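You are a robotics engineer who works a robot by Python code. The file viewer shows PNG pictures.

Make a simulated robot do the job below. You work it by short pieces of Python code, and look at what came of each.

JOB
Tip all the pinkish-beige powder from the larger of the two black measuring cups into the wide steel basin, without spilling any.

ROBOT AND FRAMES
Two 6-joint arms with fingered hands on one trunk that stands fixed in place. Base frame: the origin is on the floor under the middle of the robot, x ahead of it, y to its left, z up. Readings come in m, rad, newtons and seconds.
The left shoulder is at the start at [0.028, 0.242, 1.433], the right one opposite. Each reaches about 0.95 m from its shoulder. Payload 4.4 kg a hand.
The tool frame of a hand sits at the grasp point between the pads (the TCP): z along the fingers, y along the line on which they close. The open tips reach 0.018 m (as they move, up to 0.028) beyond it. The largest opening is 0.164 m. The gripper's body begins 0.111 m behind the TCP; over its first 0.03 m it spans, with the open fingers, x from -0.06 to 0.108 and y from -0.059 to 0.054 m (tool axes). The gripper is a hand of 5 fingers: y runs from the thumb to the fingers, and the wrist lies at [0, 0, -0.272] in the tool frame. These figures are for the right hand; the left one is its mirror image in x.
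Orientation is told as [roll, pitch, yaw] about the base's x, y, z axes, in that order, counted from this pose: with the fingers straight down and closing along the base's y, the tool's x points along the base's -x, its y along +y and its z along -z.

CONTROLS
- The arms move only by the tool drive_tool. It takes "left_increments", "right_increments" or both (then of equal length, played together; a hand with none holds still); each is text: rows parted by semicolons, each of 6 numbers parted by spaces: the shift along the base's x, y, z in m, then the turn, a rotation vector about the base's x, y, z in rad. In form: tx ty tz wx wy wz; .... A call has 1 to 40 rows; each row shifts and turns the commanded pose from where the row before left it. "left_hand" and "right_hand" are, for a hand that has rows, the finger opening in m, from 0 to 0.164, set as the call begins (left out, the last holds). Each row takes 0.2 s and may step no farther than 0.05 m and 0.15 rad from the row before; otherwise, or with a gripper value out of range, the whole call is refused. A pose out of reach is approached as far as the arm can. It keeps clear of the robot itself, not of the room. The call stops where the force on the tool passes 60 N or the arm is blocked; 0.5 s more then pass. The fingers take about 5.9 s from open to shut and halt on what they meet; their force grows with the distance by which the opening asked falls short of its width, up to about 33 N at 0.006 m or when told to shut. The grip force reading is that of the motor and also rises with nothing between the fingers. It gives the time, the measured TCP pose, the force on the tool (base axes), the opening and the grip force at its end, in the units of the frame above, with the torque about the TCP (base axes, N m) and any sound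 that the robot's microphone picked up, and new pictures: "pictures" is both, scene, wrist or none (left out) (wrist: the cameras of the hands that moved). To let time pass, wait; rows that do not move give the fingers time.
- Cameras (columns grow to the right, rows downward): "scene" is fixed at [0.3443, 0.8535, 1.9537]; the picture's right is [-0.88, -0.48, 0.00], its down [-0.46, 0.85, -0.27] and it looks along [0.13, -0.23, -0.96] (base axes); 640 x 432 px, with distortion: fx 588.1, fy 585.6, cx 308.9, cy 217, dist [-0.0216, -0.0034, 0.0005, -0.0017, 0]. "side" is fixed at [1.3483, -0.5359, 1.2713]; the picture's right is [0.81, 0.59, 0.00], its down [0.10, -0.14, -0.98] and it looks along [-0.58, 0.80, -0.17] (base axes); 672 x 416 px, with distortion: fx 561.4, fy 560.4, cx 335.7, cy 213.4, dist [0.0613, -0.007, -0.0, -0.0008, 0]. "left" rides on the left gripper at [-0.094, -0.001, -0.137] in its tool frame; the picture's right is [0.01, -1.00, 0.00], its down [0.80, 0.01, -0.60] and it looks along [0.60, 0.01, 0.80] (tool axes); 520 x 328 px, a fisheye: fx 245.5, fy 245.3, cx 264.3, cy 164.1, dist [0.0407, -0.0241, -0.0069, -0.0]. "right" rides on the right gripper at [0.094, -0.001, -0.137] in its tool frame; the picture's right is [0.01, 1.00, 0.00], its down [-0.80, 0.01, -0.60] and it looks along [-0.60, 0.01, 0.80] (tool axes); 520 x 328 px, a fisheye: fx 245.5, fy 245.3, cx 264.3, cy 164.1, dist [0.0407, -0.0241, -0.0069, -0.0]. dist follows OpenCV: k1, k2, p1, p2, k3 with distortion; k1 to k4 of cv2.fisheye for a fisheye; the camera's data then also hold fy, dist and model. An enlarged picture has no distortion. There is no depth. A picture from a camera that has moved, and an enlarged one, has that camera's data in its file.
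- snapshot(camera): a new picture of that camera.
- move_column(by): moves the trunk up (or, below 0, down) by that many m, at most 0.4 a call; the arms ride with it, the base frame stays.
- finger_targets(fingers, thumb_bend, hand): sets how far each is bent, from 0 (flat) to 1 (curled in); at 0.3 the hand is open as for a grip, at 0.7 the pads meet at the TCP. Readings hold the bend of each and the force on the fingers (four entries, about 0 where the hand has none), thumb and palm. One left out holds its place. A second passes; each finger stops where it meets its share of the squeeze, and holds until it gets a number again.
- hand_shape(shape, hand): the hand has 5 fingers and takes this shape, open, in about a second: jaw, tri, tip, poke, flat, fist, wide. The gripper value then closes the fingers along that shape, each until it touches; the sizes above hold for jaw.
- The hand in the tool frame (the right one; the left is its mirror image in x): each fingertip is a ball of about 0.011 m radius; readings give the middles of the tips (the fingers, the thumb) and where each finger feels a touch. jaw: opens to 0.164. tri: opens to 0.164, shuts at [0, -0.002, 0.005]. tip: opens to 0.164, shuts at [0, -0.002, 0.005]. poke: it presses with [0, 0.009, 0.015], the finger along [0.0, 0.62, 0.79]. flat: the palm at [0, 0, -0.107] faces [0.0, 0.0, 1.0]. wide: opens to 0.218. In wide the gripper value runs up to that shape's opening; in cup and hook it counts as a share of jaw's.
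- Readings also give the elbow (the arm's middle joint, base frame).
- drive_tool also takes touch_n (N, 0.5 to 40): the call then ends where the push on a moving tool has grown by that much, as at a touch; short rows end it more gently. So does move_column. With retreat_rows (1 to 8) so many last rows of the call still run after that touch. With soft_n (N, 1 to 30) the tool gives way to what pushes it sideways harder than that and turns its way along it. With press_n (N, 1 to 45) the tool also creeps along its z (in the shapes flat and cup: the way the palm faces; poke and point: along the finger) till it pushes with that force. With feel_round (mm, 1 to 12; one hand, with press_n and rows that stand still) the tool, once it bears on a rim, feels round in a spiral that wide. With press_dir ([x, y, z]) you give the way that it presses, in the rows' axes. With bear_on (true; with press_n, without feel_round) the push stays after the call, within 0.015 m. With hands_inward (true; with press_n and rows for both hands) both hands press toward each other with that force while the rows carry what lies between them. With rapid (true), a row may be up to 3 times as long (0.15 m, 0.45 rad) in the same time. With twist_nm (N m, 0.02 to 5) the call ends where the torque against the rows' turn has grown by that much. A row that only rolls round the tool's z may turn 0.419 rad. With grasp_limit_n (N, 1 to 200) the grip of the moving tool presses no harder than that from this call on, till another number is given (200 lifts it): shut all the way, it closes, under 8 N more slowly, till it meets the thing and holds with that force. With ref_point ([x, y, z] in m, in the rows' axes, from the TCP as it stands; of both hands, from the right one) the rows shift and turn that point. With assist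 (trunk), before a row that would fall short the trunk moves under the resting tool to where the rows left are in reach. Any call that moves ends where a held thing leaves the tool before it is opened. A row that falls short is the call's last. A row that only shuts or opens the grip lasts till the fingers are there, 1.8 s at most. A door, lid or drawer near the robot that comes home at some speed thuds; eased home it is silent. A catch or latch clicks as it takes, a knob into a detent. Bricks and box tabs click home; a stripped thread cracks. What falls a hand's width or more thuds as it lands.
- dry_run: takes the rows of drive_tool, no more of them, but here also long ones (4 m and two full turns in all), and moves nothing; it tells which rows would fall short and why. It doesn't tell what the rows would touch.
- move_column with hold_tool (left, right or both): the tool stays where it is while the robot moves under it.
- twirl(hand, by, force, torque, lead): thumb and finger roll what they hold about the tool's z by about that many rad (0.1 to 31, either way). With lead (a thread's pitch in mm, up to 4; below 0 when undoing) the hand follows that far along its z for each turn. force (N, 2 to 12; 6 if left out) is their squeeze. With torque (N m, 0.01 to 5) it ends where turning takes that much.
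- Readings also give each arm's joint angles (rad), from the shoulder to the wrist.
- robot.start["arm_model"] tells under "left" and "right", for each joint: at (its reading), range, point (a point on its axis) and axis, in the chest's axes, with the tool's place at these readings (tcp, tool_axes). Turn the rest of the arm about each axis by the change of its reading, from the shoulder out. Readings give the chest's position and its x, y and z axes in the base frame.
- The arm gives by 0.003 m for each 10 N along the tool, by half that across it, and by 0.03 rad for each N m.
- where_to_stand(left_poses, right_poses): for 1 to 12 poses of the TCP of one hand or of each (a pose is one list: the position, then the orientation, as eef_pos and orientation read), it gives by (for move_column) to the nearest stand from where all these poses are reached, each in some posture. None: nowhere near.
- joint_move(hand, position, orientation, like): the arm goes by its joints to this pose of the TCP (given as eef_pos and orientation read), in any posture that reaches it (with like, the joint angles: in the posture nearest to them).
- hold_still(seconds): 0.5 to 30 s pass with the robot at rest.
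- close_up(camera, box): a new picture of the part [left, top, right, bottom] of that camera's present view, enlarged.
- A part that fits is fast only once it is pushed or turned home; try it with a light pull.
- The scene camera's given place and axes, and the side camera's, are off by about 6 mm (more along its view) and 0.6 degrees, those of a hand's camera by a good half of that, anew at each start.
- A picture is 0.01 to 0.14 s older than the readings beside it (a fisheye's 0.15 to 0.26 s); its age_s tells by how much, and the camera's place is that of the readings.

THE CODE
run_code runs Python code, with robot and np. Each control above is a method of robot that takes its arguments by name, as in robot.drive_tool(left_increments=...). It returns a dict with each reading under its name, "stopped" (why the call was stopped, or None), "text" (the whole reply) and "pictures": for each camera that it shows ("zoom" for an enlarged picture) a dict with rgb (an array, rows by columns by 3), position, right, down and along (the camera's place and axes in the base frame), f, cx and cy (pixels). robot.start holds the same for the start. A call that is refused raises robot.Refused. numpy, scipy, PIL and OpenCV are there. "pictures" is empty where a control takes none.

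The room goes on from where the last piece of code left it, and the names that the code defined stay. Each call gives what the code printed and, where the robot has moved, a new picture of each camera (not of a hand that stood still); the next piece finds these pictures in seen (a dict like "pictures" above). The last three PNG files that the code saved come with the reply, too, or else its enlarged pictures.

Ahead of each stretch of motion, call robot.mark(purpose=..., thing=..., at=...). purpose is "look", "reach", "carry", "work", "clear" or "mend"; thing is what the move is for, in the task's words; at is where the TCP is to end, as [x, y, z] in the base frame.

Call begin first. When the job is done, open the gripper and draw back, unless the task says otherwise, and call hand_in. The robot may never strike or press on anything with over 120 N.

Request:
begin()

```text
The code runs in /workdir/runs/start0.
clock: 0.0
left_eef_pos: [0.4635, 0.4801, 1.1222]
left_orientation: [-0.005, -0.002, 0.0]
left_contact_force: [0.3, -1.1, 0.0]
left_ft_torque: [-0.04, 0.0, 0.01]
left_gripper_width: 0.1638
left_finger_force: 0.0
left_shape: jaw
left_bend: [0.3, 0.3]
left_finger forces: [0.0, 0.1, 0.1, 0.0, 0.0, 0.0]
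left_fingertips: [[-0.0433, 0.0927, 0.0059], [-0.0137, 0.0923, 0.0057], [0.0142, 0.0935, 0.0059], [0.0432, 0.0922, 0.0065], [0.0, -0.0966, 0.0038]]
left_joint angles: [0.38, 1.005, 0.0, 1.74, 1.087, -2.007, 1.847]
left_elbow: [0.1563, 0.5305, 1.2726]
right_eef_pos: [0.6463, 0.0551, 1.2773]
right_orientation: [-0.002, 0.001, -0.002]
right_contact_force: [-0.3, 0.0, -0.2]
right_ft_torque: [0.02, -0.05, -0.02]
right_gripper_width: 0.1639
right_finger_force: 0.2
right_shape: jaw
right_bend: [0.3, 0.3]
right_finger forces: [0.0, 0.1, 0.1, 0.0, 0.0, 0.0]
right_fingertips: [[0.0429, 0.0928, 0.0072], [0.0138, 0.0927, 0.0069], [-0.0139, 0.0933, 0.0071], [-0.0432, 0.0932, 0.0071], [-0.0002, -0.0953, 0.004]]
right_joint angles: [1.557, -0.087, 0.0, 0.609, 0.302, -2.025, -1.028]
right_elbow: [0.3717, -0.1, 1.4349]
trunk travel left (down, up): [-0.683, 0.059]
chest position: [0.01, 0.0057, 1.4305]
chest axes: [[1.0, 0.0004, -0.0078], [-0.0004, 1.0, -0.0041], [0.0078, 0.0041, 1.0]]
at 0 s; pictures: scene, right, left, side
```

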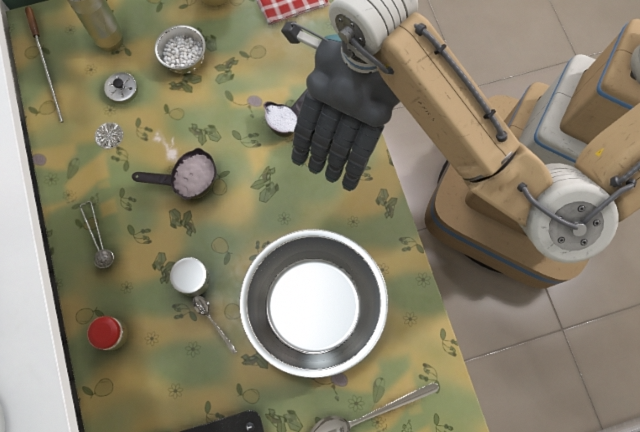

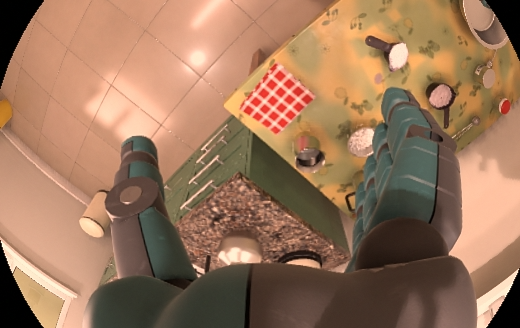

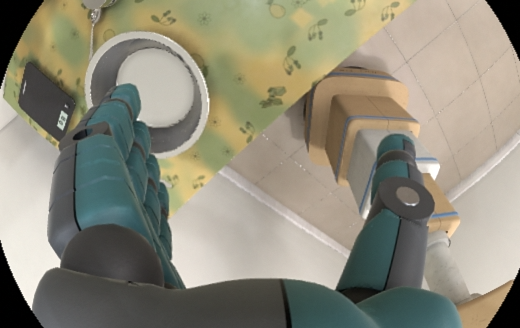

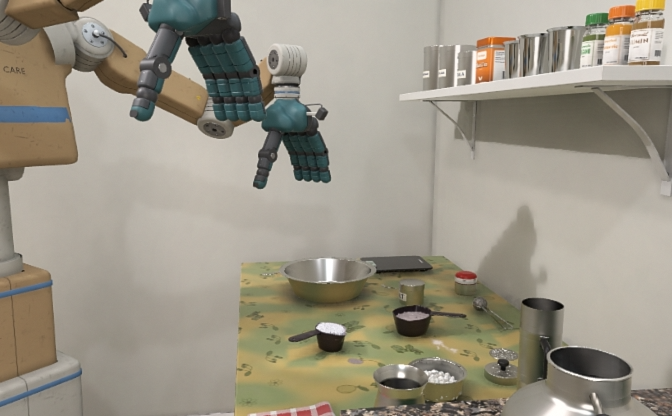

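```python
import cv2, json
from PIL import Image
S=robot.start
print(S.keys())
for k,v in S['pictures'].items():
    print(k,{a:(b if a!='rgb' else b.shape) for a,b in v.items()})
print(json.dumps(S['arm_model'],default=str))
z1=robot.close_up(camera='scene',box=[120,125,240,215])
z2=robot.close_up(camera='side',box=[370,285,490,360])
z3=robot.close_up(camera='side',box=[260,235,540,415])
for z in (z1,z2,z3):
    print({a:(b if a!='rgb' else b.shape) for a,b in z['pictures']['zoom'].items()})
```

```text
dict_keys(['stopped', 'text', 'clock', 'left_eef_pos', 'left_orientation', 'left_contact_force', 'left_ft_torque', 'left_gripper_width', 'left_finger_force', 'left_shape', 'left_bend', 'left_finger forces', 'left_fingertips', 'left_joint angles', 'left_elbow', 'right_eef_pos', 'right_orientation', 'right_contact_force', 'right_ft_torque', 'right_gripper_width', 'right_finger_force', 'right_shape', 'right_bend', 'right_finger forces', 'right_fingertips', 'right_joint angles', 'right_elbow', 'trunk travel left (down, up)', 'chest position', 'chest axes', 'pictures', 'arm_model'])
scene {'position': array([0.3443, 0.8535, 1.9537]), 'right': array([-0.8792, -0.4765,  0.    ]), 'down': array([-0.4594,  0.8476, -0.2654]), 'along': array([ 0.1265, -0.2333, -0.9641]), 'f': 588.1, 'cx': 308.9, 'cy': 217.0, 'fy': 585.6, 'dist': array([-0.0216, -0.0034,  0.0005, -0.0017,  0.    ]), 'model': 'radial', 'age_s': 0.025, 'rgb': (432, 640, 3)}
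right {'position': array([0.553 , 0.0541, 1.414 ]), 'right': array([-9.900e-03,  9.999e-01, -5.000e-04]), 'down': array([0.8017, 0.0083, 0.5977]), 'along': array([ 0.5976,  0.0055, -0.8017]), 'f': 245.5, 'cx': 264.3, 'cy': 164.1, 'fy': 245.3, 'dist': array([ 0.0407, -0.0241, -0.0069, -0.    ]), 'model': 'fisheye', 'age_s': 0.226, 'rgb': (328, 520, 3)}
left {'position': array([0.5578, 0.4792, 1.2586]), 'right': array([-0.013 , -0.9999,  0.0048]), 'down': array([-0.8009,  0.0133,  0.5986]), 'along': array([-0.5986,  0.004 , -0.801 ]), 'f': 245.5, 'cx': 264.3, 'cy': 164.1, 'fy': 245.3, 'dist': array([ 0.0407, -0.0241, -0.0069, -0.    ]), 'model': 'fisheye', 'age_s': 0.221, 'rgb': (328, 520, 3)}
side {'position': array([ 1.3483, -0.5359,  1.2713]), 'right': array([0.8101, 0.5863, 0.    ]), 'down': array([ 0.1019, -0.1407, -0.9848]), 'along': array([-0.5774,  0.7977, -0.1737]), 'f': 561.4, 'cx': 335.7, 'cy': 213.4, 'fy': 560.4, 'dist': array([ 0.0613, -0.007 , -0.    , -0.0008,  0.    ]), 'model': 'radial', 'age_s': 0.022, 'rgb': (416, 672, 3)}
{"left": {"at": [0.38031, 1.00479, 0.0, 1.74044, 1.08647, -2.00765, 1.84691], "range": [[-1.15192, 2.96706], [-0.40143, 2.56563], [0.0, 0.0], [0.03491, 2.51327], [-2.86234, 2.86234], [-2.00713, 2.00713], [-3.00197, 3.00197]], "point": [[0.0101, 0.1645, 0.0018], [0.018, 0.236, 0.0036], [0.0483, 0.3241, -0.0472], [0.1477, 0.5261, -0.1546], [0.2515, 0.5246, -0.1217], [0.4434, 0.4692, -0.0249], [0.4443, 0.4695, -0.0799]], "axis": [[0.0021, -0.9541, -0.2995], [0.9261, -0.1112, 0.3606], [0.0, 0.0, 0.0], [0.246, -0.5466, -0.8004], [-0.8645, 0.2497, -0.4362], [-0.2734, -0.9619, -0.0088], [-0.0164, -0.0045, 0.9999]], "slides": [false, false, false, false, false, false, false], "tcp": [0.4478, 0.4704, -0.2968], "tool_axes": [[-0.9999, 0.0009, -0.0164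], [0.0008, 1.0, 0.0045], [0.0164, 0.0045, -0.9999]]}, "right": {"at": [1.55614, -0.08779, 0.0, 0.6086, 0.30281, -2.02388, -1.02782], "range": [[-1.15192, 2.96706], [-0.40143, 2.56563], [0.0, 0.0], [0.03491, 2.51327], [-2.86234, 2.86234], [-2.00713, 2.00713], [-3.00197, 3.00197]], "point": [[0.0101, -0.1763, 0.0004], [0.0312, -0.2422, 0.0203], [0.1295, -0.2042, 0.0079], [0.3591, -0.1067, 0.0085], [0.4551, -0.0597, 0.0294], [0.6248, 0.0425, 0.1295], [0.6255, 0.0429, 0.0745]], "axis": [[-0.002, -0.9566, 0.2916], [-0.008, -0.2915, -0.9565], [0.0, 0.0, 0.0], [0.3763, -0.8871, 0.2672], [0.7647, 0.4603, 0.4511], [0.5152, -0.8571, 0.0012], [0.0134, 0.0067, -0.9999]], "slides": [false, false, false, false, false, false, false], "tcp": [0.6284, 0.0443, -0.1425], "tool_axes": [[-0.9999, 0.0017, -0.0134], [0.0017, 1.0, 0.0067], [0.0134, 0.0067, -0.9999]]}}
{'position': array([0.3443, 0.8535, 1.9537]), 'right': array([-0.8792, -0.4765,  0.    ]), 'down': array([-0.4594,  0.8476, -0.2654]), 'along': array([ 0.1265, -0.2333, -0.9641]), 'f': 2824.9, 'cx': 939.5, 'cy': 444.8, 'age_s': 0.025, 'rgb': (435, 640, 3)}
{'position': array([ 1.3483, -0.5359,  1.2713]), 'right': array([0.8101, 0.5863, 0.    ]), 'down': array([ 0.1019, -0.1407, -0.9848]), 'along': array([-0.5774,  0.7977, -0.1737]), 'f': 3119.4, 'cx': -185.7, 'cy': -396.6, 'age_s': 0.022, 'rgb': (416, 672, 3)}
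{'position': array([ 1.3483, -0.5359,  1.2713]), 'right': array([0.8101, 0.5863, 0.    ]), 'down': array([ 0.1019, -0.1407, -0.9848]), 'along': array([-0.5774,  0.7977, -0.1737]), 'f': 1305.9, 'cx': 187.9, 'cy': -50.1, 'age_s': 0.022, 'rgb': (416, 672, 3)}
at 0 s; pictures: 002_zoom.png, 003_zoom.png, 004_zoom.png
```

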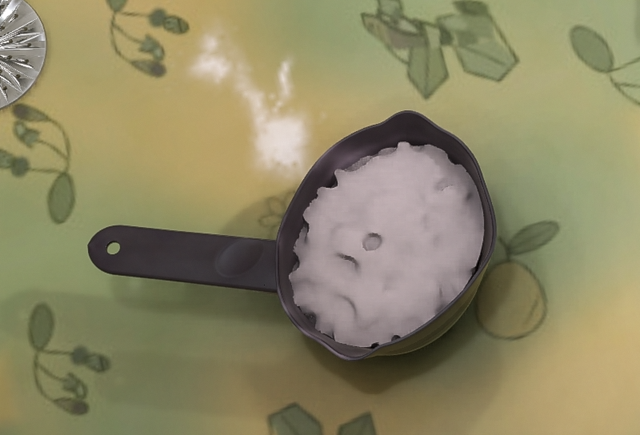

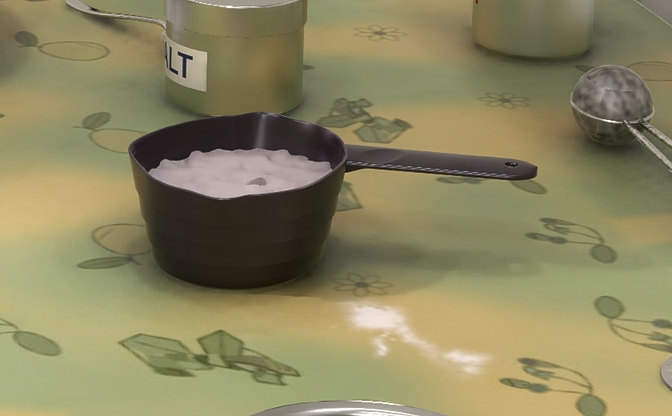

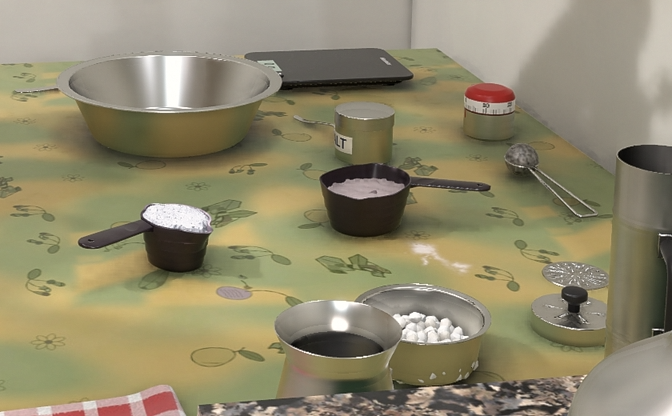

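```python
def ray(p,u,v):
    if 'dist' in p and p.get('model')=='radial':
        K=np.array([[p['f'],0,p['cx']],[0,p['fy'],p['cy']],[0,0,1]])
        x,y=cv2.undistortPoints(np.array([[[u,v]]],float),K,np.array(p['dist']))[0,0]
    elif p.get('model')=='fisheye':
        K=np.array([[p['f'],0,p['cx']],[0,p['fy'],p['cy']],[0,0,1]])
        x,y=cv2.fisheye.undistortPoints(np.array([[[u,v]]],float),K,np.array(p['dist']))[0,0]
    else:
        x,y=(u-p['cx'])/p['f'],(v-p['cy'])/p.get('fy',p['f'])
    d=x*np.array(p['right'])+y*np.array(p['down'])+np.array(p['along'])
    return np.array(p['position']),d/np.linalg.norm(d)
def tri(*rs):
    A=np.zeros((3,3));b=np.zeros(3)
    for o,d in rs:
        M=np.eye(3)-np.outer(d,d);A+=M;b+=M@o
    x=np.linalg.solve(A,b)
    return x,[float(np.linalg.norm(np.cross(x-o,d))) for o,d in rs]
def onz(p,u,v,z):
    o,d=ray(p,u,v);return o+d*(z-o[2])/d[2]
def proj(p,X):
    X=np.atleast_2d(X)-np.array(p['position'])
    c=np.stack([X@p['right'],X@p['down'],X@p['along']],1)
    K=np.array([[p['f'],0,p['cx']],[0,p.get('fy',p['f']),p['cy']],[0,0,1]])
    if p.get('model')=='radial':
        return cv2.projectPoints(c,np.zeros(3),np.zeros(3),K,np.array(p['dist']))[0][:,0]
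    if p.get('model')=='fisheye':
        return cv2.fisheye.projectPoints(c[:,None],np.zeros(3),np.zeros(3),K,np.array(p['dist']))[0][:,0]
    return (c[:,:2]/c[:,2:])*p['f']+[p['cx'],p['cy']]
np.set_printoptions(precision=4,suppress=True)
A=z1['pictures']['zoom'];B=z2['pictures']['zoom'];C=z3['pictures']['zoom']
print('hole',tri(ray(A,113,248),ray(B,511,163)))
print('near spout',tri(ray(A,410,112),ray(B,221,199)))
print('far spout',tri(ray(A,350,359),ray(B,263,113)))
z4=robot.close_up(camera='scene',box=[150,210,420,392]);D=z4['pictures']['zoom']
z5=robot.close_up(camera='side',box=[270,240,390,315]);E=z5['pictures']['zoom']
z6=robot.close_up(camera='scene',box=[60,10,360,212]);F=z6['pictures']['zoom']
```

```text
hole (array([0.8469, 0.667 , 0.8058]), [0.0021180296654269644, 0.002118029665427072])
near spout (array([0.7681, 0.5532, 0.8067]), [0.001054527548068622, 0.001054527548068836])
far spout (array([0.7315, 0.661 , 0.8059]), [0.0019035133841169755, 0.0019035133841166683])
at 0 s; pictures: 005_zoom.png, 006_zoom.png, 007_zoom.png
```

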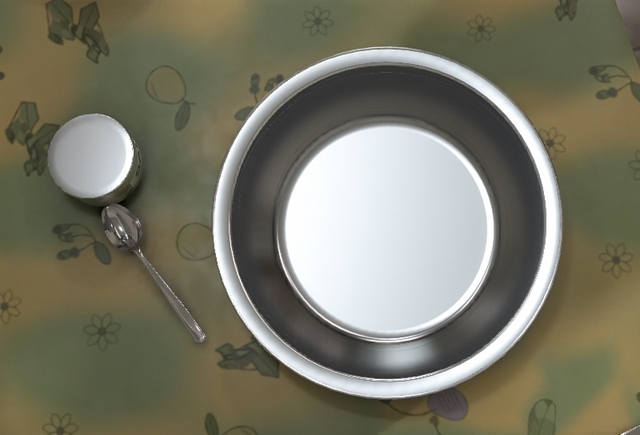

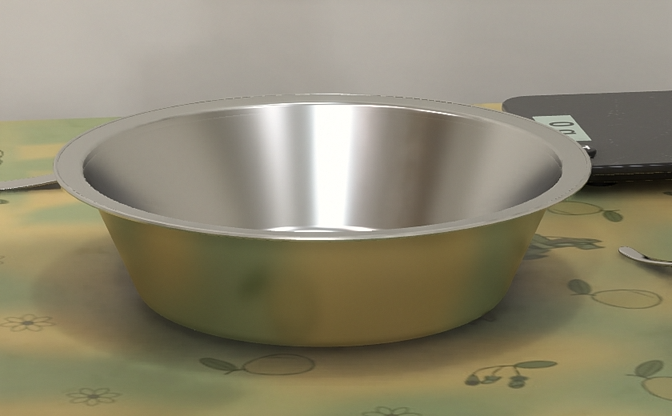

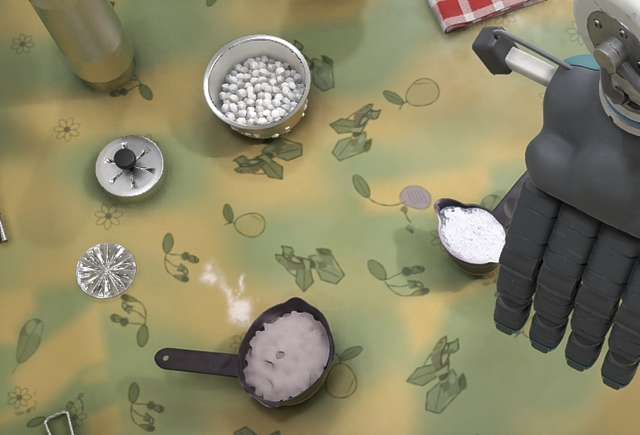

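```python
from scipy.optimize import least_squares
print('stain',tri(ray(A,282,140),ray(B,376,317)))
print('stain2',tri(ray(A,212,65),ray(B,465,358)))
print('flower',tri(ray(A,275,214),ray(B,362,285)))
rimA=[(410,111),(440,128),(470,153),(487,190),(496,230),(488,265),(465,297),(425,331),(385,350),(350,360),(325,347),(295,325),(280,295),(276,250),(285,208),(310,170),(345,140),(385,120)]
R=np.array([onz(A,u,v,0.806) for u,v in rimA]);print(R)
for n,uv in dict(h1=(275,240),h2=(275,292),h3=(110,226),h4=(110,275),hend=(88,250)).items():print(n,onz(A,*uv,0.805))
# basin
bd=[(388,46),(562,225),(388,399),(213,222),(265,98),(512,100),(511,347),(265,347)]
be=[(54,170),(591,165),(320,93),(330,239)]
def circ(c,r,z,n=720):
    t=np.linspace(0,2*np.pi,n);return np.stack([c[0]+r*np.cos(t),c[1]+r*np.sin(t),z+0*t],1)
def res(x):
    P=circ(x[:2],x[2],x[3],3000);out=[]
    for p,pts in ((D,bd),(E,be)):
        q=proj(p,P)
        for uv in pts:out.append(np.min(np.linalg.norm(q-uv,axis=1)))
    return out
r=least_squares(res,[0.40,0.73,0.14,0.82]);print(r.x,r.fun)
basin=r.x
print('salt',tri(ray(D,91,156),ray(C,364,110)))
print('small cup',tri(ray(F,472,232),ray(C,177,217)))
```

```text
stain (array([0.8276, 0.5799, 0.7612]), [0.0021186587760700336, 0.002118658776070032])
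stain2 (array([0.8745, 0.564 , 0.7611]), [0.0025533480076233295, 0.002553348007623538])
flower (array([0.8093, 0.6103, 0.761 ]), [0.004698777337038244, 0.0046987773370381425])
[[0.7695 0.5531 0.806 ]
 [0.7539 0.5537 0.806 ]
 [0.7365 0.5574 0.806 ]
 [0.7212 0.5685 0.806 ]
 [0.7084 0.5824 0.806 ]
 [0.7033 0.5977 0.806 ]
 [0.7045 0.6148 0.806 ]
 [0.7116 0.636  0.806 ]
 [0.7222 0.6514 0.806 ]
 [0.7329 0.6623 0.806 ]
 [0.7453 0.6624 0.806 ]
 [0.7617 0.6601 0.806 ]
 [0.7745 0.6517 0.806 ]
 [0.7868 0.6353 0.806 ]
 [0.7936 0.6172 0.806 ]
 [0.7933 0.5972 0.806 ]
 [0.7873 0.5781 0.806 ]
 [0.7769 0.5619 0.806 ]]
h1 [0.79   0.6314 0.805 ]
h2 [0.7775 0.6514 0.805 ]
h3 [0.8559 0.6599 0.805 ]
h4 [0.8438 0.6786 0.805 ]
hend [0.8583 0.6736 0.805 ]
[0.4053 0.7248 0.1404 0.8308] [2.1572 1.9632 1.1398 1.7331 1.0633 1.8774 1.5278 1.4666 4.0454 1.3686
 1.016  0.3946]
salt (array([0.6437, 0.7945, 0.8158]), [0.0005719804215541662, 0.0005719804215540635])
small cup (array([0.6514, 0.4098, 0.8071]), [0.00023818114637301878, 0.00023818114637303009])
at 0 s; pictures: none, as the robot has not moved
```

```python
from scipy.spatial.transform import Rotation as Rot
R0=np.diag([-1.,1,-1])
def R_of(o): return Rot.from_euler('xyz',o).as_matrix()@R0
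def o_of(R): return Rot.from_matrix(R@R0.T).as_euler('xyz')
AM=S['arm_model']['left']
def fk(q,chest,CA,AM=AM,full=False):
    R=np.eye(3);t=np.zeros(3);pts=[]
    for i in range(7):
        a=np.array(AM['axis'][i]);p=np.array(AM['point'][i])
        pts.append(R@p+t)
        if np.linalg.norm(a)<.5: continue
        Ri=Rot.from_rotvec(a/np.linalg.norm(a)*(q[i]-AM['at'][i])).as_matrix()
        t=R@(p-Ri@p)+t;R=R@Ri
    P=R@np.array(AM['tcp'])+t;T=R@np.array(AM['tool_axes']).T
    if full: return chest+CA@P,CA@T,[chest+CA@p for p in pts]
    return chest+CA@P,CA@T
chest0=np.array(S['chest position']);CA0=np.array(S['chest axes']).T
q0=np.array(S['left_joint angles'])
P,T=fk(q0,chest0,CA0);print(P,o_of(T),S['left_eef_pos'])
def Rgrasp(az,al): # fingers point along azimuth az, al from straight down
    return Rot.from_euler('z',az,degrees=True).as_matrix()@Rot.from_euler('y',-al,degrees=True).as_matrix()@R0
cup=np.array([0.749,0.608,0.787])
for az,al in [(20,0),(20,20),(20,30),(20,35),(20,45),(20,55),(60,45),(60,55),(70,55),(-10,45),(-10,55),(0,45)]:
    r=robot.where_to_stand(left_poses=[list(cup)+list(o_of(Rgrasp(az,al)))])
    print(az,al,r['text'])
# top view of the cup
def topview(p,c,z,half=0.13,n=780):
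    xs=np.linspace(-half,half,n);X,Y=np.meshgrid(xs,-xs)
    W=np.stack([c[0]+X.ravel(),c[1]+Y.ravel(),np.full(n*n,z)],1)
    q=proj(p,W).astype(np.float32).reshape(n,n,2)
    return cv2.remap(p['rgb'],q[...,0],q[...,1],cv2.INTER_LINEAR)
tv=topview(A,(0.77,0.61),0.806).copy()
for k in range(-6,7):
    u=int(390+k*60);cv2.line(tv,(u,0),(u,779),(255,255,255),1);cv2.line(tv,(0,u),(779,u),(255,255,255),1)
    cv2.putText(tv,'%.2f'%(0.77+k*.02),(u+2,12),0,.4,(255,255,0));cv2.putText(tv,'%.2f'%(0.61-k*.02),(2,u-2),0,.4,(255,255,0))
Image.fromarray(tv).save('tv.png')
z=robot.close_up(camera='side',box=[225,35,365,200]);Image.fromarray(z['pictures']['zoom']['rgb']).save('lh.png')
z=robot.close_up(camera='side',box=[100,0,300,140]);Image.fromarray(z['pictures']['zoom']['rgb']).save('rh.png')
```

```text
[0.4553 0.4751 1.1281] [-0.0001 -0.0086 -0.0001] [0.4635, 0.4801, 1.1222]
20 0 by: None
20 20 by: None
20 30 by: -0.5
20 35 by: -0.5
20 45 by: -0.6
20 55 by: -0.5
60 45 by: -0.6
60 55 by: -0.6
70 55 by: -0.6
-10 45 by: -0.6
-10 55 by: -0.6
0 45 by: -0.6
at 0 s; pictures: scene, side, tv.png, lh.png, rh.png
```

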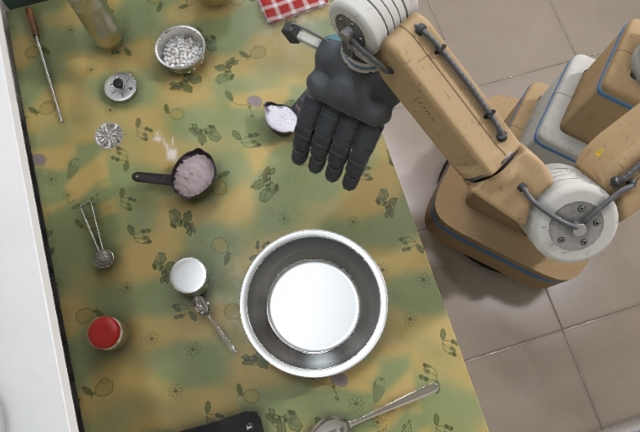

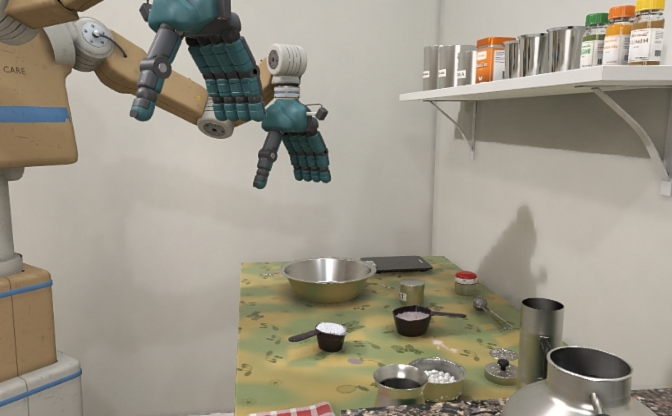

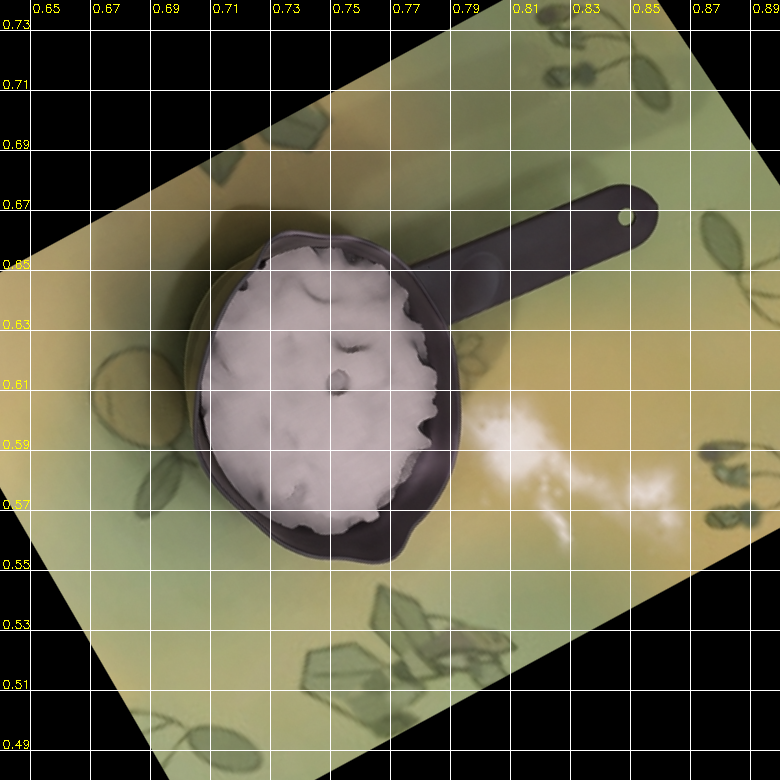

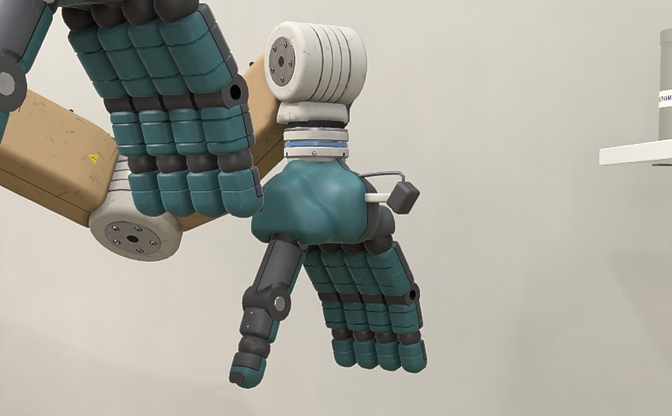

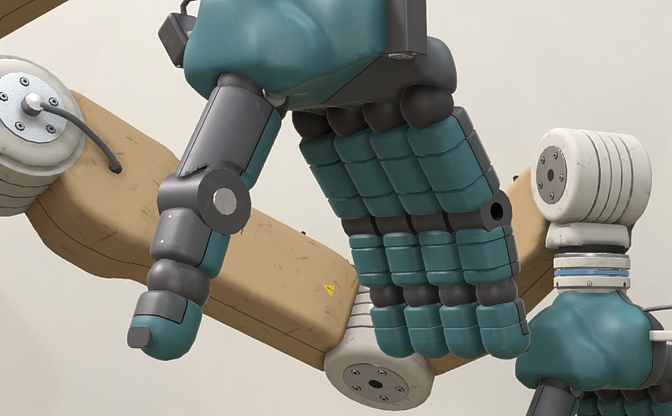

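```python
SP=S['pictures']
print('table edge',onz(SP['scene'],385,140,.76),onz(SP['scene'],487,431,.76))
print('table corner',onz(SP['right'],224,105,.76))
print('wall edge',onz(SP['scene'],5,20,.76),onz(SP['scene'],80,430,.76))
print('counter corner',tri(ray(SP['right'],240,174),ray(SP['side'],341,410)))
print('shelf corner',tri(ray(SP['scene'],72,431),ray(SP['side'],400,96)))
print('cezve',tri(ray(SP['right'],310,158),ray(SP['side'],401,378)))
print('bowl',tri(ray(SP['scene'],180,47),ray(SP['side'],437,369)))
for n,uv in dict(scale=(258,415),ladle=(437,386),spoon=(235,350),cloth=(270,20)).items():print(n,onz(SP['scene'],*uv,.77))
print('small cup handle end',onz(C,82,243,0.805))
lo=np.array([r[0] for r in AM['range']]);hi=np.array([r[1] for r in AM['range']])
idx=[0,1,3,4,5,6]
def ik(P,R,qs,dz,w=0.3):
    ch=chest0+[0,0,dz]
    def f(x):
        q=np.zeros(7);q[idx]=x
        p,T=fk(q,ch,CA0)
        return np.r_[p-P,w*Rot.from_matrix(T@R.T).as_rotvec()]
    x0=np.clip(np.array(qs)[idx],lo[idx]+1e-4,hi[idx]-1e-4)
    r=least_squares(f,x0,bounds=(lo[idx],hi[idx]))
    q=np.zeros(7);q[idx]=r.x
    return q,np.linalg.norm(r.fun)
for dz in (-0.25,-0.3,-0.35,-0.4):
  for az,al in [(20,35),(20,45),(60,45),(60,55),(70,55),(-10,45),(-10,55),(0,45)]:
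    q,e=ik(cup,Rgrasp(az,al),[1,0.6,0,0.8,0.5,-0.8,0.5],dz)
    print(dz,az,al,q.round(2),round(e,4))
```

```text
table edge [0.4381 0.331  0.76  ] [-0.0048  0.778   0.76  ]
table corner [ 0.8293 -0.0595  0.76  ]
wall edge [1.3541 0.4807 0.76  ] [0.6841 1.1488 0.76  ]
counter corner (array([ 0.969 , -0.0051,  0.905 ]), [0.003073849429159781, 0.003073849429159963])
shelf corner (array([0.5052, 0.9985, 1.3342]), [0.023806728496863324, 0.023806728496863293])
cezve (array([0.9458, 0.1879, 0.8624]), [0.0043663065511324334, 0.004366306551132234])
bowl (array([0.9284, 0.3671, 0.8068]), [0.0021104590305033597, 0.0021104590305034256])
scale [0.397  0.9602 0.77  ]
ladle [0.1182 0.7487 0.77  ]
spoon [0.4975 0.8757 0.77  ]
cloth [0.804  0.1933 0.77  ]
small cup handle end [0.6156 0.313  0.805 ]
-0.25 20 35 [ 0.86  0.69  0.    0.54  0.55 -0.93  1.56] 0.0
-0.25 20 45 [ 0.66  0.69  0.    0.82  0.51 -0.82  1.69] 0.0
-0.25 60 45 [ 1.01  0.5   0.    0.33 -0.28 -0.93  2.66] 0.0
-0.25 60 55 [ 0.87  0.45  0.    0.53 -0.5  -0.94  2.81] 0.0
-0.25 70 55 [ 1.01  0.42  0.    0.28 -0.6  -0.97  3.  ] 0.0149
-0.25 -10 45 [ 0.93  0.78  0.    0.18  1.29 -0.84  0.45] 0.0076
-0.25 -10 55 [ 0.85  0.78  0.    0.18  1.61 -0.78  0.21] 0.0019
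-0.25 0 45 [ 0.75  0.76  0.    0.55  1.05 -0.8   0.93] 0.0
-0.3 20 35 [ 0.84  0.73  0.    0.69  0.54 -1.07  1.61] 0.0
-0.3 20 45 [ 0.66  0.74  0.    0.94  0.52 -0.94  1.73] 0.0
-0.3 60 45 [ 0.94  0.53  0.    0.61 -0.21 -1.13  2.57] 0.0
-0.3 60 55 [ 0.83  0.48  0.    0.74 -0.41 -1.09  2.69] 0.0
-0.3 70 55 [ 1.13  0.44  0.    0.18 -0.61 -0.99  2.99] 0.0004
-0.3 -10 45 [ 0.87  0.83  0.    0.4   1.2  -0.95  0.65] 0.0
-0.3 -10 55 [ 0.7   0.84  0.    0.58  1.44 -0.82  0.58] 0.0
-0.3 0 45 [ 0.72  0.81  0.    0.72  1.   -0.91  1.08] 0.0
-0.35 20 35 [ 0.87  0.77  0.    0.78  0.55 -1.18  1.64] 0.0
-0.35 20 45 [ 0.69  0.79  0.    1.02  0.54 -1.05  1.76] 0.0
-0.35 60 45 [ 0.95  0.56  0.    0.73 -0.17 -1.25  2.51] 0.0
-0.35 60 55 [ 0.84  0.51  0.    0.87 -0.36 -1.2   2.61] 0.0
-0.35 70 55 [ 1.01  0.47  0.    0.56 -0.5  -1.21  2.81] 0.0
-0.35 -10 45 [ 0.84  0.88  0.    0.59  1.16 -1.04  0.8 ] 0.0
-0.35 -10 55 [ 0.68  0.89  0.    0.73  1.37 -0.88  0.75] 0.0
-0.35 0 45 [ 0.73  0.86  0.    0.83  0.98 -1.    1.17] 0.0
-0.4 20 35 [ 0.91  0.81  0.    0.82  0.56 -1.27  1.65] 0.0
-0.4 20 45 [ 0.73  0.83  0.    1.07  0.56 -1.14  1.77] 0.0
-0.4 60 45 [ 0.98  0.59  0.    0.8  -0.14 -1.35  2.47] 0.0
-0.4 60 55 [ 0.87  0.55  0.    0.95 -0.31 -1.3   2.55] 0.0
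-0.4 70 55 [ 1.02  0.5   0.    0.68 -0.46 -1.31  2.72] 0.0
-0.4 -10 45 [ 0.86  0.92  0.    0.67  1.13 -1.12  0.89] 0.0
-0.4 -10 55 [ 0.69  0.95  0.    0.83  1.33 -0.95  0.86] 0.0
-0.4 0 45 [ 0.76  0.91  0.    0.89  0.97 -1.09  1.23] 0.0
at 0 s; pictures: none, as the robot has not moved
```

```python
robot.mark(purpose='reach',thing='larger black measuring cup',at=[0.749,0.608,0.787])
r=robot.hand_shape(shape='tri',hand='left');print(r['text'])
z=robot.close_up(camera='side',box=[225,80,365,200]);Image.fromarray(z['pictures']['zoom']['rgb']).save('lh.png');LH=z['pictures']['zoom']
z=robot.close_up(camera='scene',box=[260,20,440,200]);Image.fromarray(z['pictures']['zoom']['rgb']).save('lh2.png');LH2=z['pictures']['zoom']
r_tri=r
```

```text
clock: 0.9
left_eef_pos: [0.4627, 0.4785, 1.1214]
left_orientation: [-0.007, -0.001, -0.002]
left_contact_force: [-0.9, 0.3, 0.4]
left_ft_torque: [0.02, -0.01, 0.0]
left_gripper_width: 0.1638
left_finger_force: 0.2
left_shape: tri
left_bend: [0.3, 0.3]
left_finger forces: [0.0, 0.0, 0.0, 0.0, 0.0, 0.0]
left_fingertips: [[-0.0433, 0.0927, 0.0059], [-0.0137, 0.0923, 0.0057], [0.0142, 0.0935, 0.0059], [0.0432, 0.0922, 0.0065], [0.0, -0.0966, 0.0038]]
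left_joint angles: [0.379, 1.005, 0.0, 1.742, 1.087, -2.009, 1.848]
left_elbow: [0.1563, 0.5305, 1.2726]
right_eef_pos: [0.6467, 0.0547, 1.277]
right_orientation: [-0.003, 0.003, -0.002]
right_contact_force: [-0.7, 1.1, -0.5]
right_ft_torque: [0.03, 0.0, -0.01]
right_gripper_width: 0.1639
right_finger_force: 0.2
right_shape: jaw
right_bend: [0.3, 0.3]
right_finger forces: [0.0, 0.1, 0.1, 0.1, 0.0, 0.0]
right_fingertips: [[0.0429, 0.0928, 0.0072], [0.0138, 0.0927, 0.0069], [-0.0139, 0.0933, 0.0071], [-0.0432, 0.0932, 0.0071], [-0.0002, -0.0953, 0.004]]
right_joint angles: [1.562, -0.087, 0.0, 0.597, 0.304, -2.019, -1.03]
right_elbow: [0.3689, -0.1012, 1.4388]
trunk travel left (down, up): [-0.683, 0.059]
chest position: [0.0101, 0.0056, 1.4305]
chest axes: [[1.0, -0.0001, -0.0078], [0.0, 1.0, -0.004], [0.0078, 0.004, 1.0]]
at 1 s; pictures: scene, side, lh.png, lh2.png
```

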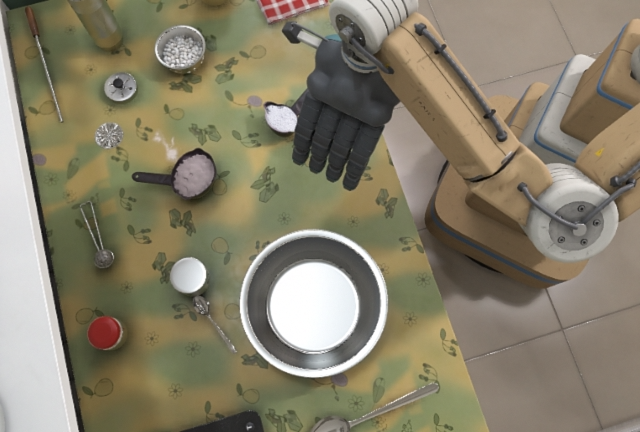

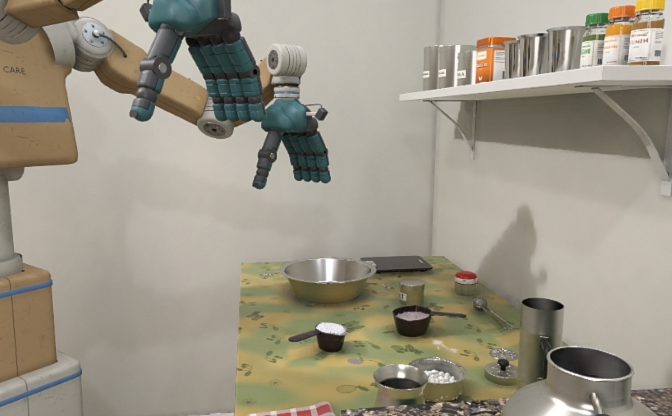

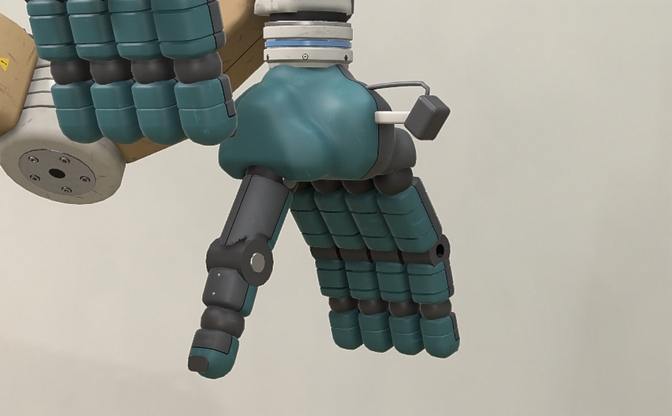

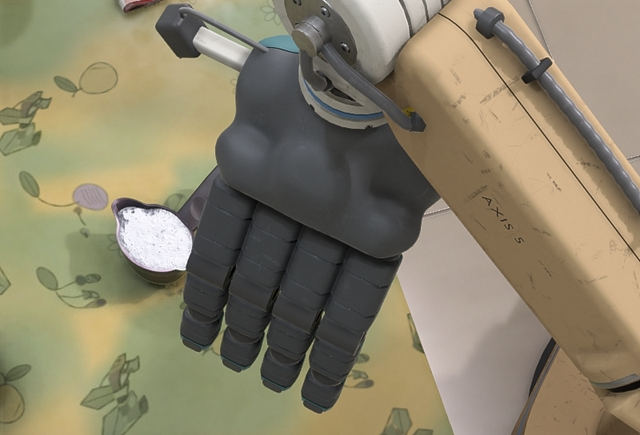

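```python
def Rg(az,al,ro): # ro>0: thumb side lower
    return Rot.from_euler('z',az,degrees=True).as_matrix()@Rot.from_euler('x',ro,degrees=True).as_matrix()@Rot.from_euler('y',-al,degrees=True).as_matrix()@R0
# base of cup
for uv in [(237,288),(158,262),(320,262),(190,283),(290,281)]:print(uv,onz(B,*uv,0.761))
for uv in [(455,318),(420,345),(478,285)]:print(uv,onz(A,*uv,0.763))
zt=0.761
def tcp_for(R,c=(0.749,0.608),cl=0.003):
    mid=R@np.array([0,-0.0015,0.015]);low=R@np.array([0.043,0.057,0.0165])
    return np.array([c[0]-mid[0],c[1]-mid[1],zt+cl+0.011-low[2]])
for dz in (-0.33,-0.39):
  for az,al,ro in [(15,26,7),(5,28,7),(0,30,7),(-5,30,7),(-5,32,8),(-10,33,8),(-10,35,9)]:
    R=Rg(az,al,ro);P=tcp_for(R)
    q,e=ik(P,R,[1,0.6,0,0.8,0.5,-0.8,0.5],dz)
    hs=[(P+R@np.array([x,0.057,0.0165]))[2]-zt for x in (0.043,0.014,-0.014,-0.043)]+[(P+R@np.array([0,-0.06,0.0135]))[2]-zt]
    pts=fk(q,chest0+[0,0,dz],CA0,full=True)[2]
    print(dz,az,al,ro,P,q.round(2),round(e,4),np.round(hs,3),'elbow',pts[3].round(2))
```

```text
(237, 288) [0.7654 0.5719 0.761 ]
(158, 262) [0.7243 0.5774 0.761 ]
(320, 262) [0.7806 0.6182 0.761 ]
(190, 283) [0.7468 0.5651 0.761 ]
(290, 281) [0.7799 0.5917 0.761 ]
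(455, 318) [0.7168 0.6164 0.763 ]
(420, 345) [0.724  0.6345 0.763 ]
(478, 285) [0.7158 0.5983 0.763 ]
-0.33 15 26 7 [0.7427 0.6061 0.8015] [ 1.06  0.73  0.    0.49  0.42 -1.23  1.46] 0.0 [0.014 0.027 0.039 0.051 0.021] elbow [0.33 0.42 1.03]
-0.33 5 28 7 [0.742  0.6073 0.8026] [ 0.99  0.77  0.    0.58  0.56 -1.22  1.26] 0.0 [0.014 0.028 0.041 0.054 0.022] elbow [0.32 0.44 1.02]
-0.33 0 30 7 [0.7415 0.6079 0.8036] [ 0.94  0.8   0.    0.63  0.65 -1.21  1.16] 0.0 [0.014 0.028 0.042 0.057 0.024] elbow [0.31 0.45 1.01]
-0.33 -5 30 7 [0.7415 0.6086 0.8036] [ 0.97  0.81  0.    0.56  0.71 -1.19  1.03] 0.0 [0.014 0.028 0.042 0.057 0.024] elbow [0.31 0.45 1.02]
-0.33 -5 32 8 [0.7411 0.6084 0.8035] [ 0.9   0.82  0.    0.67  0.73 -1.18  1.06] 0.0 [0.014 0.029 0.044 0.059 0.023] elbow [0.3  0.46 1.  ]
-0.33 -10 33 8 [0.7409 0.6092 0.804 ] [ 0.91  0.83  0.    0.62  0.81 -1.17  0.92] 0.0 [0.014 0.03  0.045 0.06  0.023] elbow [0.3  0.46 1.01]
-0.33 -10 35 9 [0.7405 0.6091 0.8038] [ 0.85  0.84  0.    0.71  0.84 -1.15  0.95] 0.0 [0.014 0.03  0.046 0.063 0.022] elbow [0.28 0.47 0.99]
-0.39 15 26 7 [0.7427 0.6061 0.8015] [ 1.11  0.77  0.    0.55  0.41 -1.35  1.46] 0.0 [0.014 0.027 0.039 0.051 0.021] elbow [0.34 0.42 0.99]
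-0.39 5 28 7 [0.742  0.6073 0.8026] [ 1.04  0.81  0.    0.63  0.55 -1.34  1.28] 0.0 [0.014 0.028 0.041 0.054 0.022] elbow [0.32 0.44 0.98]
-0.39 0 30 7 [0.7415 0.6079 0.8036] [ 1.    0.84  0.    0.68  0.65 -1.32  1.19] 0.0 [0.014 0.028 0.042 0.057 0.024] elbow [0.31 0.45 0.97]
-0.39 -5 30 7 [0.7415 0.6086 0.8036] [ 1.02  0.85  0.    0.62  0.7  -1.31  1.06] 0.0 [0.014 0.028 0.042 0.057 0.024] elbow [0.31 0.45 0.98]
-0.39 -5 32 8 [0.7411 0.6084 0.8035] [ 0.96  0.86  0.    0.72  0.72 -1.3   1.09] 0.0 [0.014 0.029 0.044 0.059 0.023] elbow [0.3  0.46 0.96]
-0.39 -10 33 8 [0.7409 0.6092 0.804 ] [ 0.96  0.88  0.    0.68  0.8  -1.28  0.97] 0.0 [0.014 0.03  0.045 0.06  0.023] elbow [0.3  0.47 0.97]
-0.39 -10 35 9 [0.7405 0.6091 0.8038] [ 0.9   0.89  0.    0.76  0.83 -1.26  0.99] 0.0 [0.014 0.03  0.046 0.063 0.022] elbow [0.29 0.47 0.96]
at 1 s; pictures: none, as the robot has not moved
```

```python
def seg(a,b,r,n=5): return [list(np.array(a)+(np.array(b)-np.array(a))*t)+[r] for t in np.linspace(0,1,n)]
HS=[]
for x in (-.043,-.014,.014,.043):
    HS+=seg([x,.057,.0165],[x,.075,-.05],.013)+seg([x,.075,-.05],[x,.05,-.115],.015)
HS+=seg([0,-.06,.0135],[0,-.075,-.05],.014)+seg([0,-.075,-.05],[0,-.05,-.115],.017)
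for x in np.linspace(-.05,.05,4):
    for y in np.linspace(-.045,.045,4):
        for zz in (-.12,-.16): HS.append([x,y,zz,.016])
HS+=seg([-.06,0,-.137],[-.1,0,-.14],.02,3)+seg([0,0,-.19],[0,0,-.272],.05,4)
HS=np.array(HS)
cc=np.array([0.749,0.608])
rimW=np.array([onz(A,u,v,0.806) for u,v in rimA])
baseW=np.c_[cc+(rimW[:,:2]-cc)*.76,np.full(len(rimW),zt)]
handW=np.array([np.array(a)+(np.array(b)-a)*t for a,b in (([.79,.631,.801],[.862,.663,.801]),([.7775,.651,.801],[.851,.682,.801])) for t in np.linspace(0,1,6)])
cupW=np.r_[rimW,baseW,handW]
bc=basin[:2]
OB=np.concatenate([circ(bc,r_,z_,120) for r_,z_ in [(.14,.831),(.133,.831),(.126,.831),(.118,.815),(.11,.8),(.1,.78),(.09,.765)]]+[circ((.644,.7945),r_,.818,30) for r_ in (.035,.02,0)]+[circ((.651,.41),r_,.815,30) for r_ in (.04,.02,0)]+[circ((.62,.33),.02,.81,10)])
def clear(P,R,cupT):
    H=P+HS[:,:3]@R.T;Cw=P+cupT@R.T
    dh=(np.linalg.norm(H[:,None]-OB[None],axis=2).min(1)-HS[:,3]).min()
    dc=np.linalg.norm(Cw[:,None]-OB[None],axis=2).min()
    return dh,dc,(H[:,2]-HS[:,3]).min()-zt
def Rz(a):return Rot.from_euler('z',a,degrees=True).as_matrix()
def uv_(a):return np.array([np.cos(np.radians(a)),np.sin(np.radians(a)),0])
def pourpose(Pg,RG,dg,dW,th,lipW,lip0=None):
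    if lip0 is None: lip0=np.r_[cc,.806]+.048*uv_(dg)
    M=Rot.from_rotvec(uv_(dW+90)*np.radians(th)).as_matrix()@Rz(dW-dg)
    return lipW+M@(Pg-lip0),M@RG
RG=Rg(0,28,7);Pg=tcp_for(RG);cupT=(cupW-Pg)@RG
dz=-0.33
for dW in (-55,-70,-85,-100):
    q=np.array([1,0.9,0,1.2,0.7,-1.2,0.5]);print('dW',dW)
    for th,zl in [(0,.89),(30,.87),(60,.86),(90,.86),(110,.88),(125,.92)]:
        P,R=pourpose(Pg,RG,-27,dW,th,np.r_[bc,zl])
        q,e=ik(P,R,q,dz);pts=fk(q,chest0+[0,0,dz],CA0,full=True)[2]
        print(th,P.round(3),q.round(2),round(e,4),np.round(clear(P,R,cupT),3),'elb',pts[3].round(2),'wr',pts[5].round(2))
```

```text
dW -55
0 [0.371 0.767 0.887] [-0.67  1.94  0.    1.    2.78 -1.06  0.06] 0.0129 [0.017 0.045 0.085] elb [0.05 0.58 1.21] wr [0.26 0.82 1.12]
30 [0.375 0.763 0.894] [-0.34  1.93  0.    1.37  1.77 -1.11  0.76] 0.0182 [0.054 0.031 0.087] elb [0.05 0.58 1.22] wr [0.35 0.7  1.15]
60 [0.385 0.748 0.905] [-0.74  2.44  0.    1.59  1.62 -0.97  1.21] 0.0 [0.061 0.023 0.093] elb [0.16 0.49 1.31] wr [0.41 0.57 1.11]
90 [0.401 0.726 0.914] [-0.82  2.57  0.    1.8   1.28 -1.19  1.47] 0.0683 [0.04  0.024 0.104] elb [0.19 0.46 1.31] wr [0.39 0.5  1.06]
110 [0.411 0.71  0.932] [-0.84  2.57  0.    1.91  1.05 -1.43  1.5 ] 0.1192 [0.009 0.035 0.065] elb [0.19 0.46 1.31] wr [0.37 0.48 1.03]
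125 [0.419 0.7   0.966] [-0.87  2.57  0.    1.96  0.89 -1.64  1.44] 0.1413 [-0.002  0.073  0.064] elb [0.2  0.46 1.31] wr [0.35 0.48 1.02]
dW -70
0 [0.384 0.775 0.887] [ 0.02  1.6   0.    0.82  2.07 -1.46  0.02] 0.0 [0.017 0.045 0.085] elb [0.05 0.6  1.11] wr [0.27 0.84 1.12]
30 [0.386 0.769 0.894] [-0.37  1.93  0.    1.3   1.91 -1.05  0.38] 0.0161 [0.054 0.031 0.087] elb [0.05 0.58 1.22] wr [0.34 0.72 1.15]
60 [0.392 0.752 0.905] [-0.48  2.13  0.    1.73  1.27 -1.08  1.04] 0.0 [0.061 0.023 0.093] elb [0.08 0.55 1.27] wr [0.37 0.58 1.11]
90 [0.401 0.727 0.914] [-0.84  2.57  0.    1.89  1.04 -1.16  1.55] 0.0306 [0.04  0.024 0.104] elb [0.19 0.46 1.31] wr [0.37 0.49 1.04]
110 [0.407 0.709 0.932] [-0.89  2.57  0.    2.    0.82 -1.44  1.6 ] 0.0782 [0.009 0.035 0.065] elb [0.2  0.46 1.3 ] wr [0.34 0.47 1.01]
125 [0.412 0.697 0.966] [-0.93  2.57  0.    2.04  0.69 -1.67  1.54] 0.0988 [-0.002  0.073  0.064] elb [0.2  0.47 1.3 ] wr [0.32 0.46 0.99]
dW -85
0 [0.397 0.779 0.887] [ 0.83  1.39  0.    0.17  1.28 -1.79 -0.5 ] 0.0026 [0.017 0.045 0.085] elb [0.18 0.57 1.12] wr [0.3  0.87 1.13]
30 [0.398 0.773 0.894] [-0.4   1.93  0.    1.24  2.06 -1.01 -0.  ] 0.0081 [0.054 0.031 0.087] elb [0.05 0.58 1.22] wr [0.33 0.74 1.15]
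60 [0.399 0.754 0.905] [-0.33  1.93  0.    1.73  1.12 -1.11  0.76] 0.0222 [0.061 0.023 0.093] elb [0.05 0.58 1.22] wr [0.36 0.59 1.11]
90 [0.402 0.728 0.914] [-0.85  2.49  0.    1.98  0.74 -1.19  1.59] 0.0 [0.04  0.024 0.104] elb [0.18 0.48 1.3 ] wr [0.34 0.48 1.01]
110 [0.403 0.709 0.932] [-0.97  2.57  0.    2.07  0.58 -1.48  1.71] 0.0366 [0.009 0.035 0.065] elb [0.21 0.47 1.29] wr [0.31 0.46 0.98]
125 [0.404 0.696 0.966] [-1.02  2.57  0.    2.09  0.47 -1.73  1.66] 0.0564 [-0.002  0.073  0.064] elb [0.21 0.47 1.28] wr [0.29 0.46 0.96]
dW -100
0 [0.411 0.779 0.887] [ 0.89  1.37  0.    0.17  1.18 -1.84 -0.71] 0.0298 [0.017 0.045 0.085] elb [0.19 0.56 1.12] wr [0.33 0.86 1.13]
30 [0.41  0.773 0.894] [-0.18  1.78  0.    1.18  1.92 -1.16 -0.28] 0.0 [0.054 0.031 0.087] elb [0.04 0.59 1.17] wr [0.32 0.76 1.15]
60 [0.407 0.755 0.905] [-0.37  1.93  0.    1.66  1.19 -0.93  0.48] 0.0461 [0.061 0.023 0.093] elb [0.05 0.58 1.22] wr [0.35 0.61 1.1 ]
90 [0.403 0.729 0.914] [-0.59  1.93  0.    2.08  0.3  -1.29  1.13] 0.0123 [0.04  0.024 0.104] elb [0.05 0.58 1.21] wr [0.29 0.5  1.  ]
110 [0.399 0.71  0.932] [-0.38  1.31  0.    2.14 -0.35 -1.52  0.57] 0.0 [0.009 0.035 0.065] elb [-0.03  0.58  1.01] wr [0.27 0.47 0.94]
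125 [0.397 0.698 0.966] [-0.35  1.12  0.    2.11 -0.75 -1.47  0.41] 0.0 [-0.002  0.073  0.064] elb [-0.04  0.56  0.95] wr [0.27 0.46 0.91]
at 1 s; pictures: none, as the robot has not moved
```

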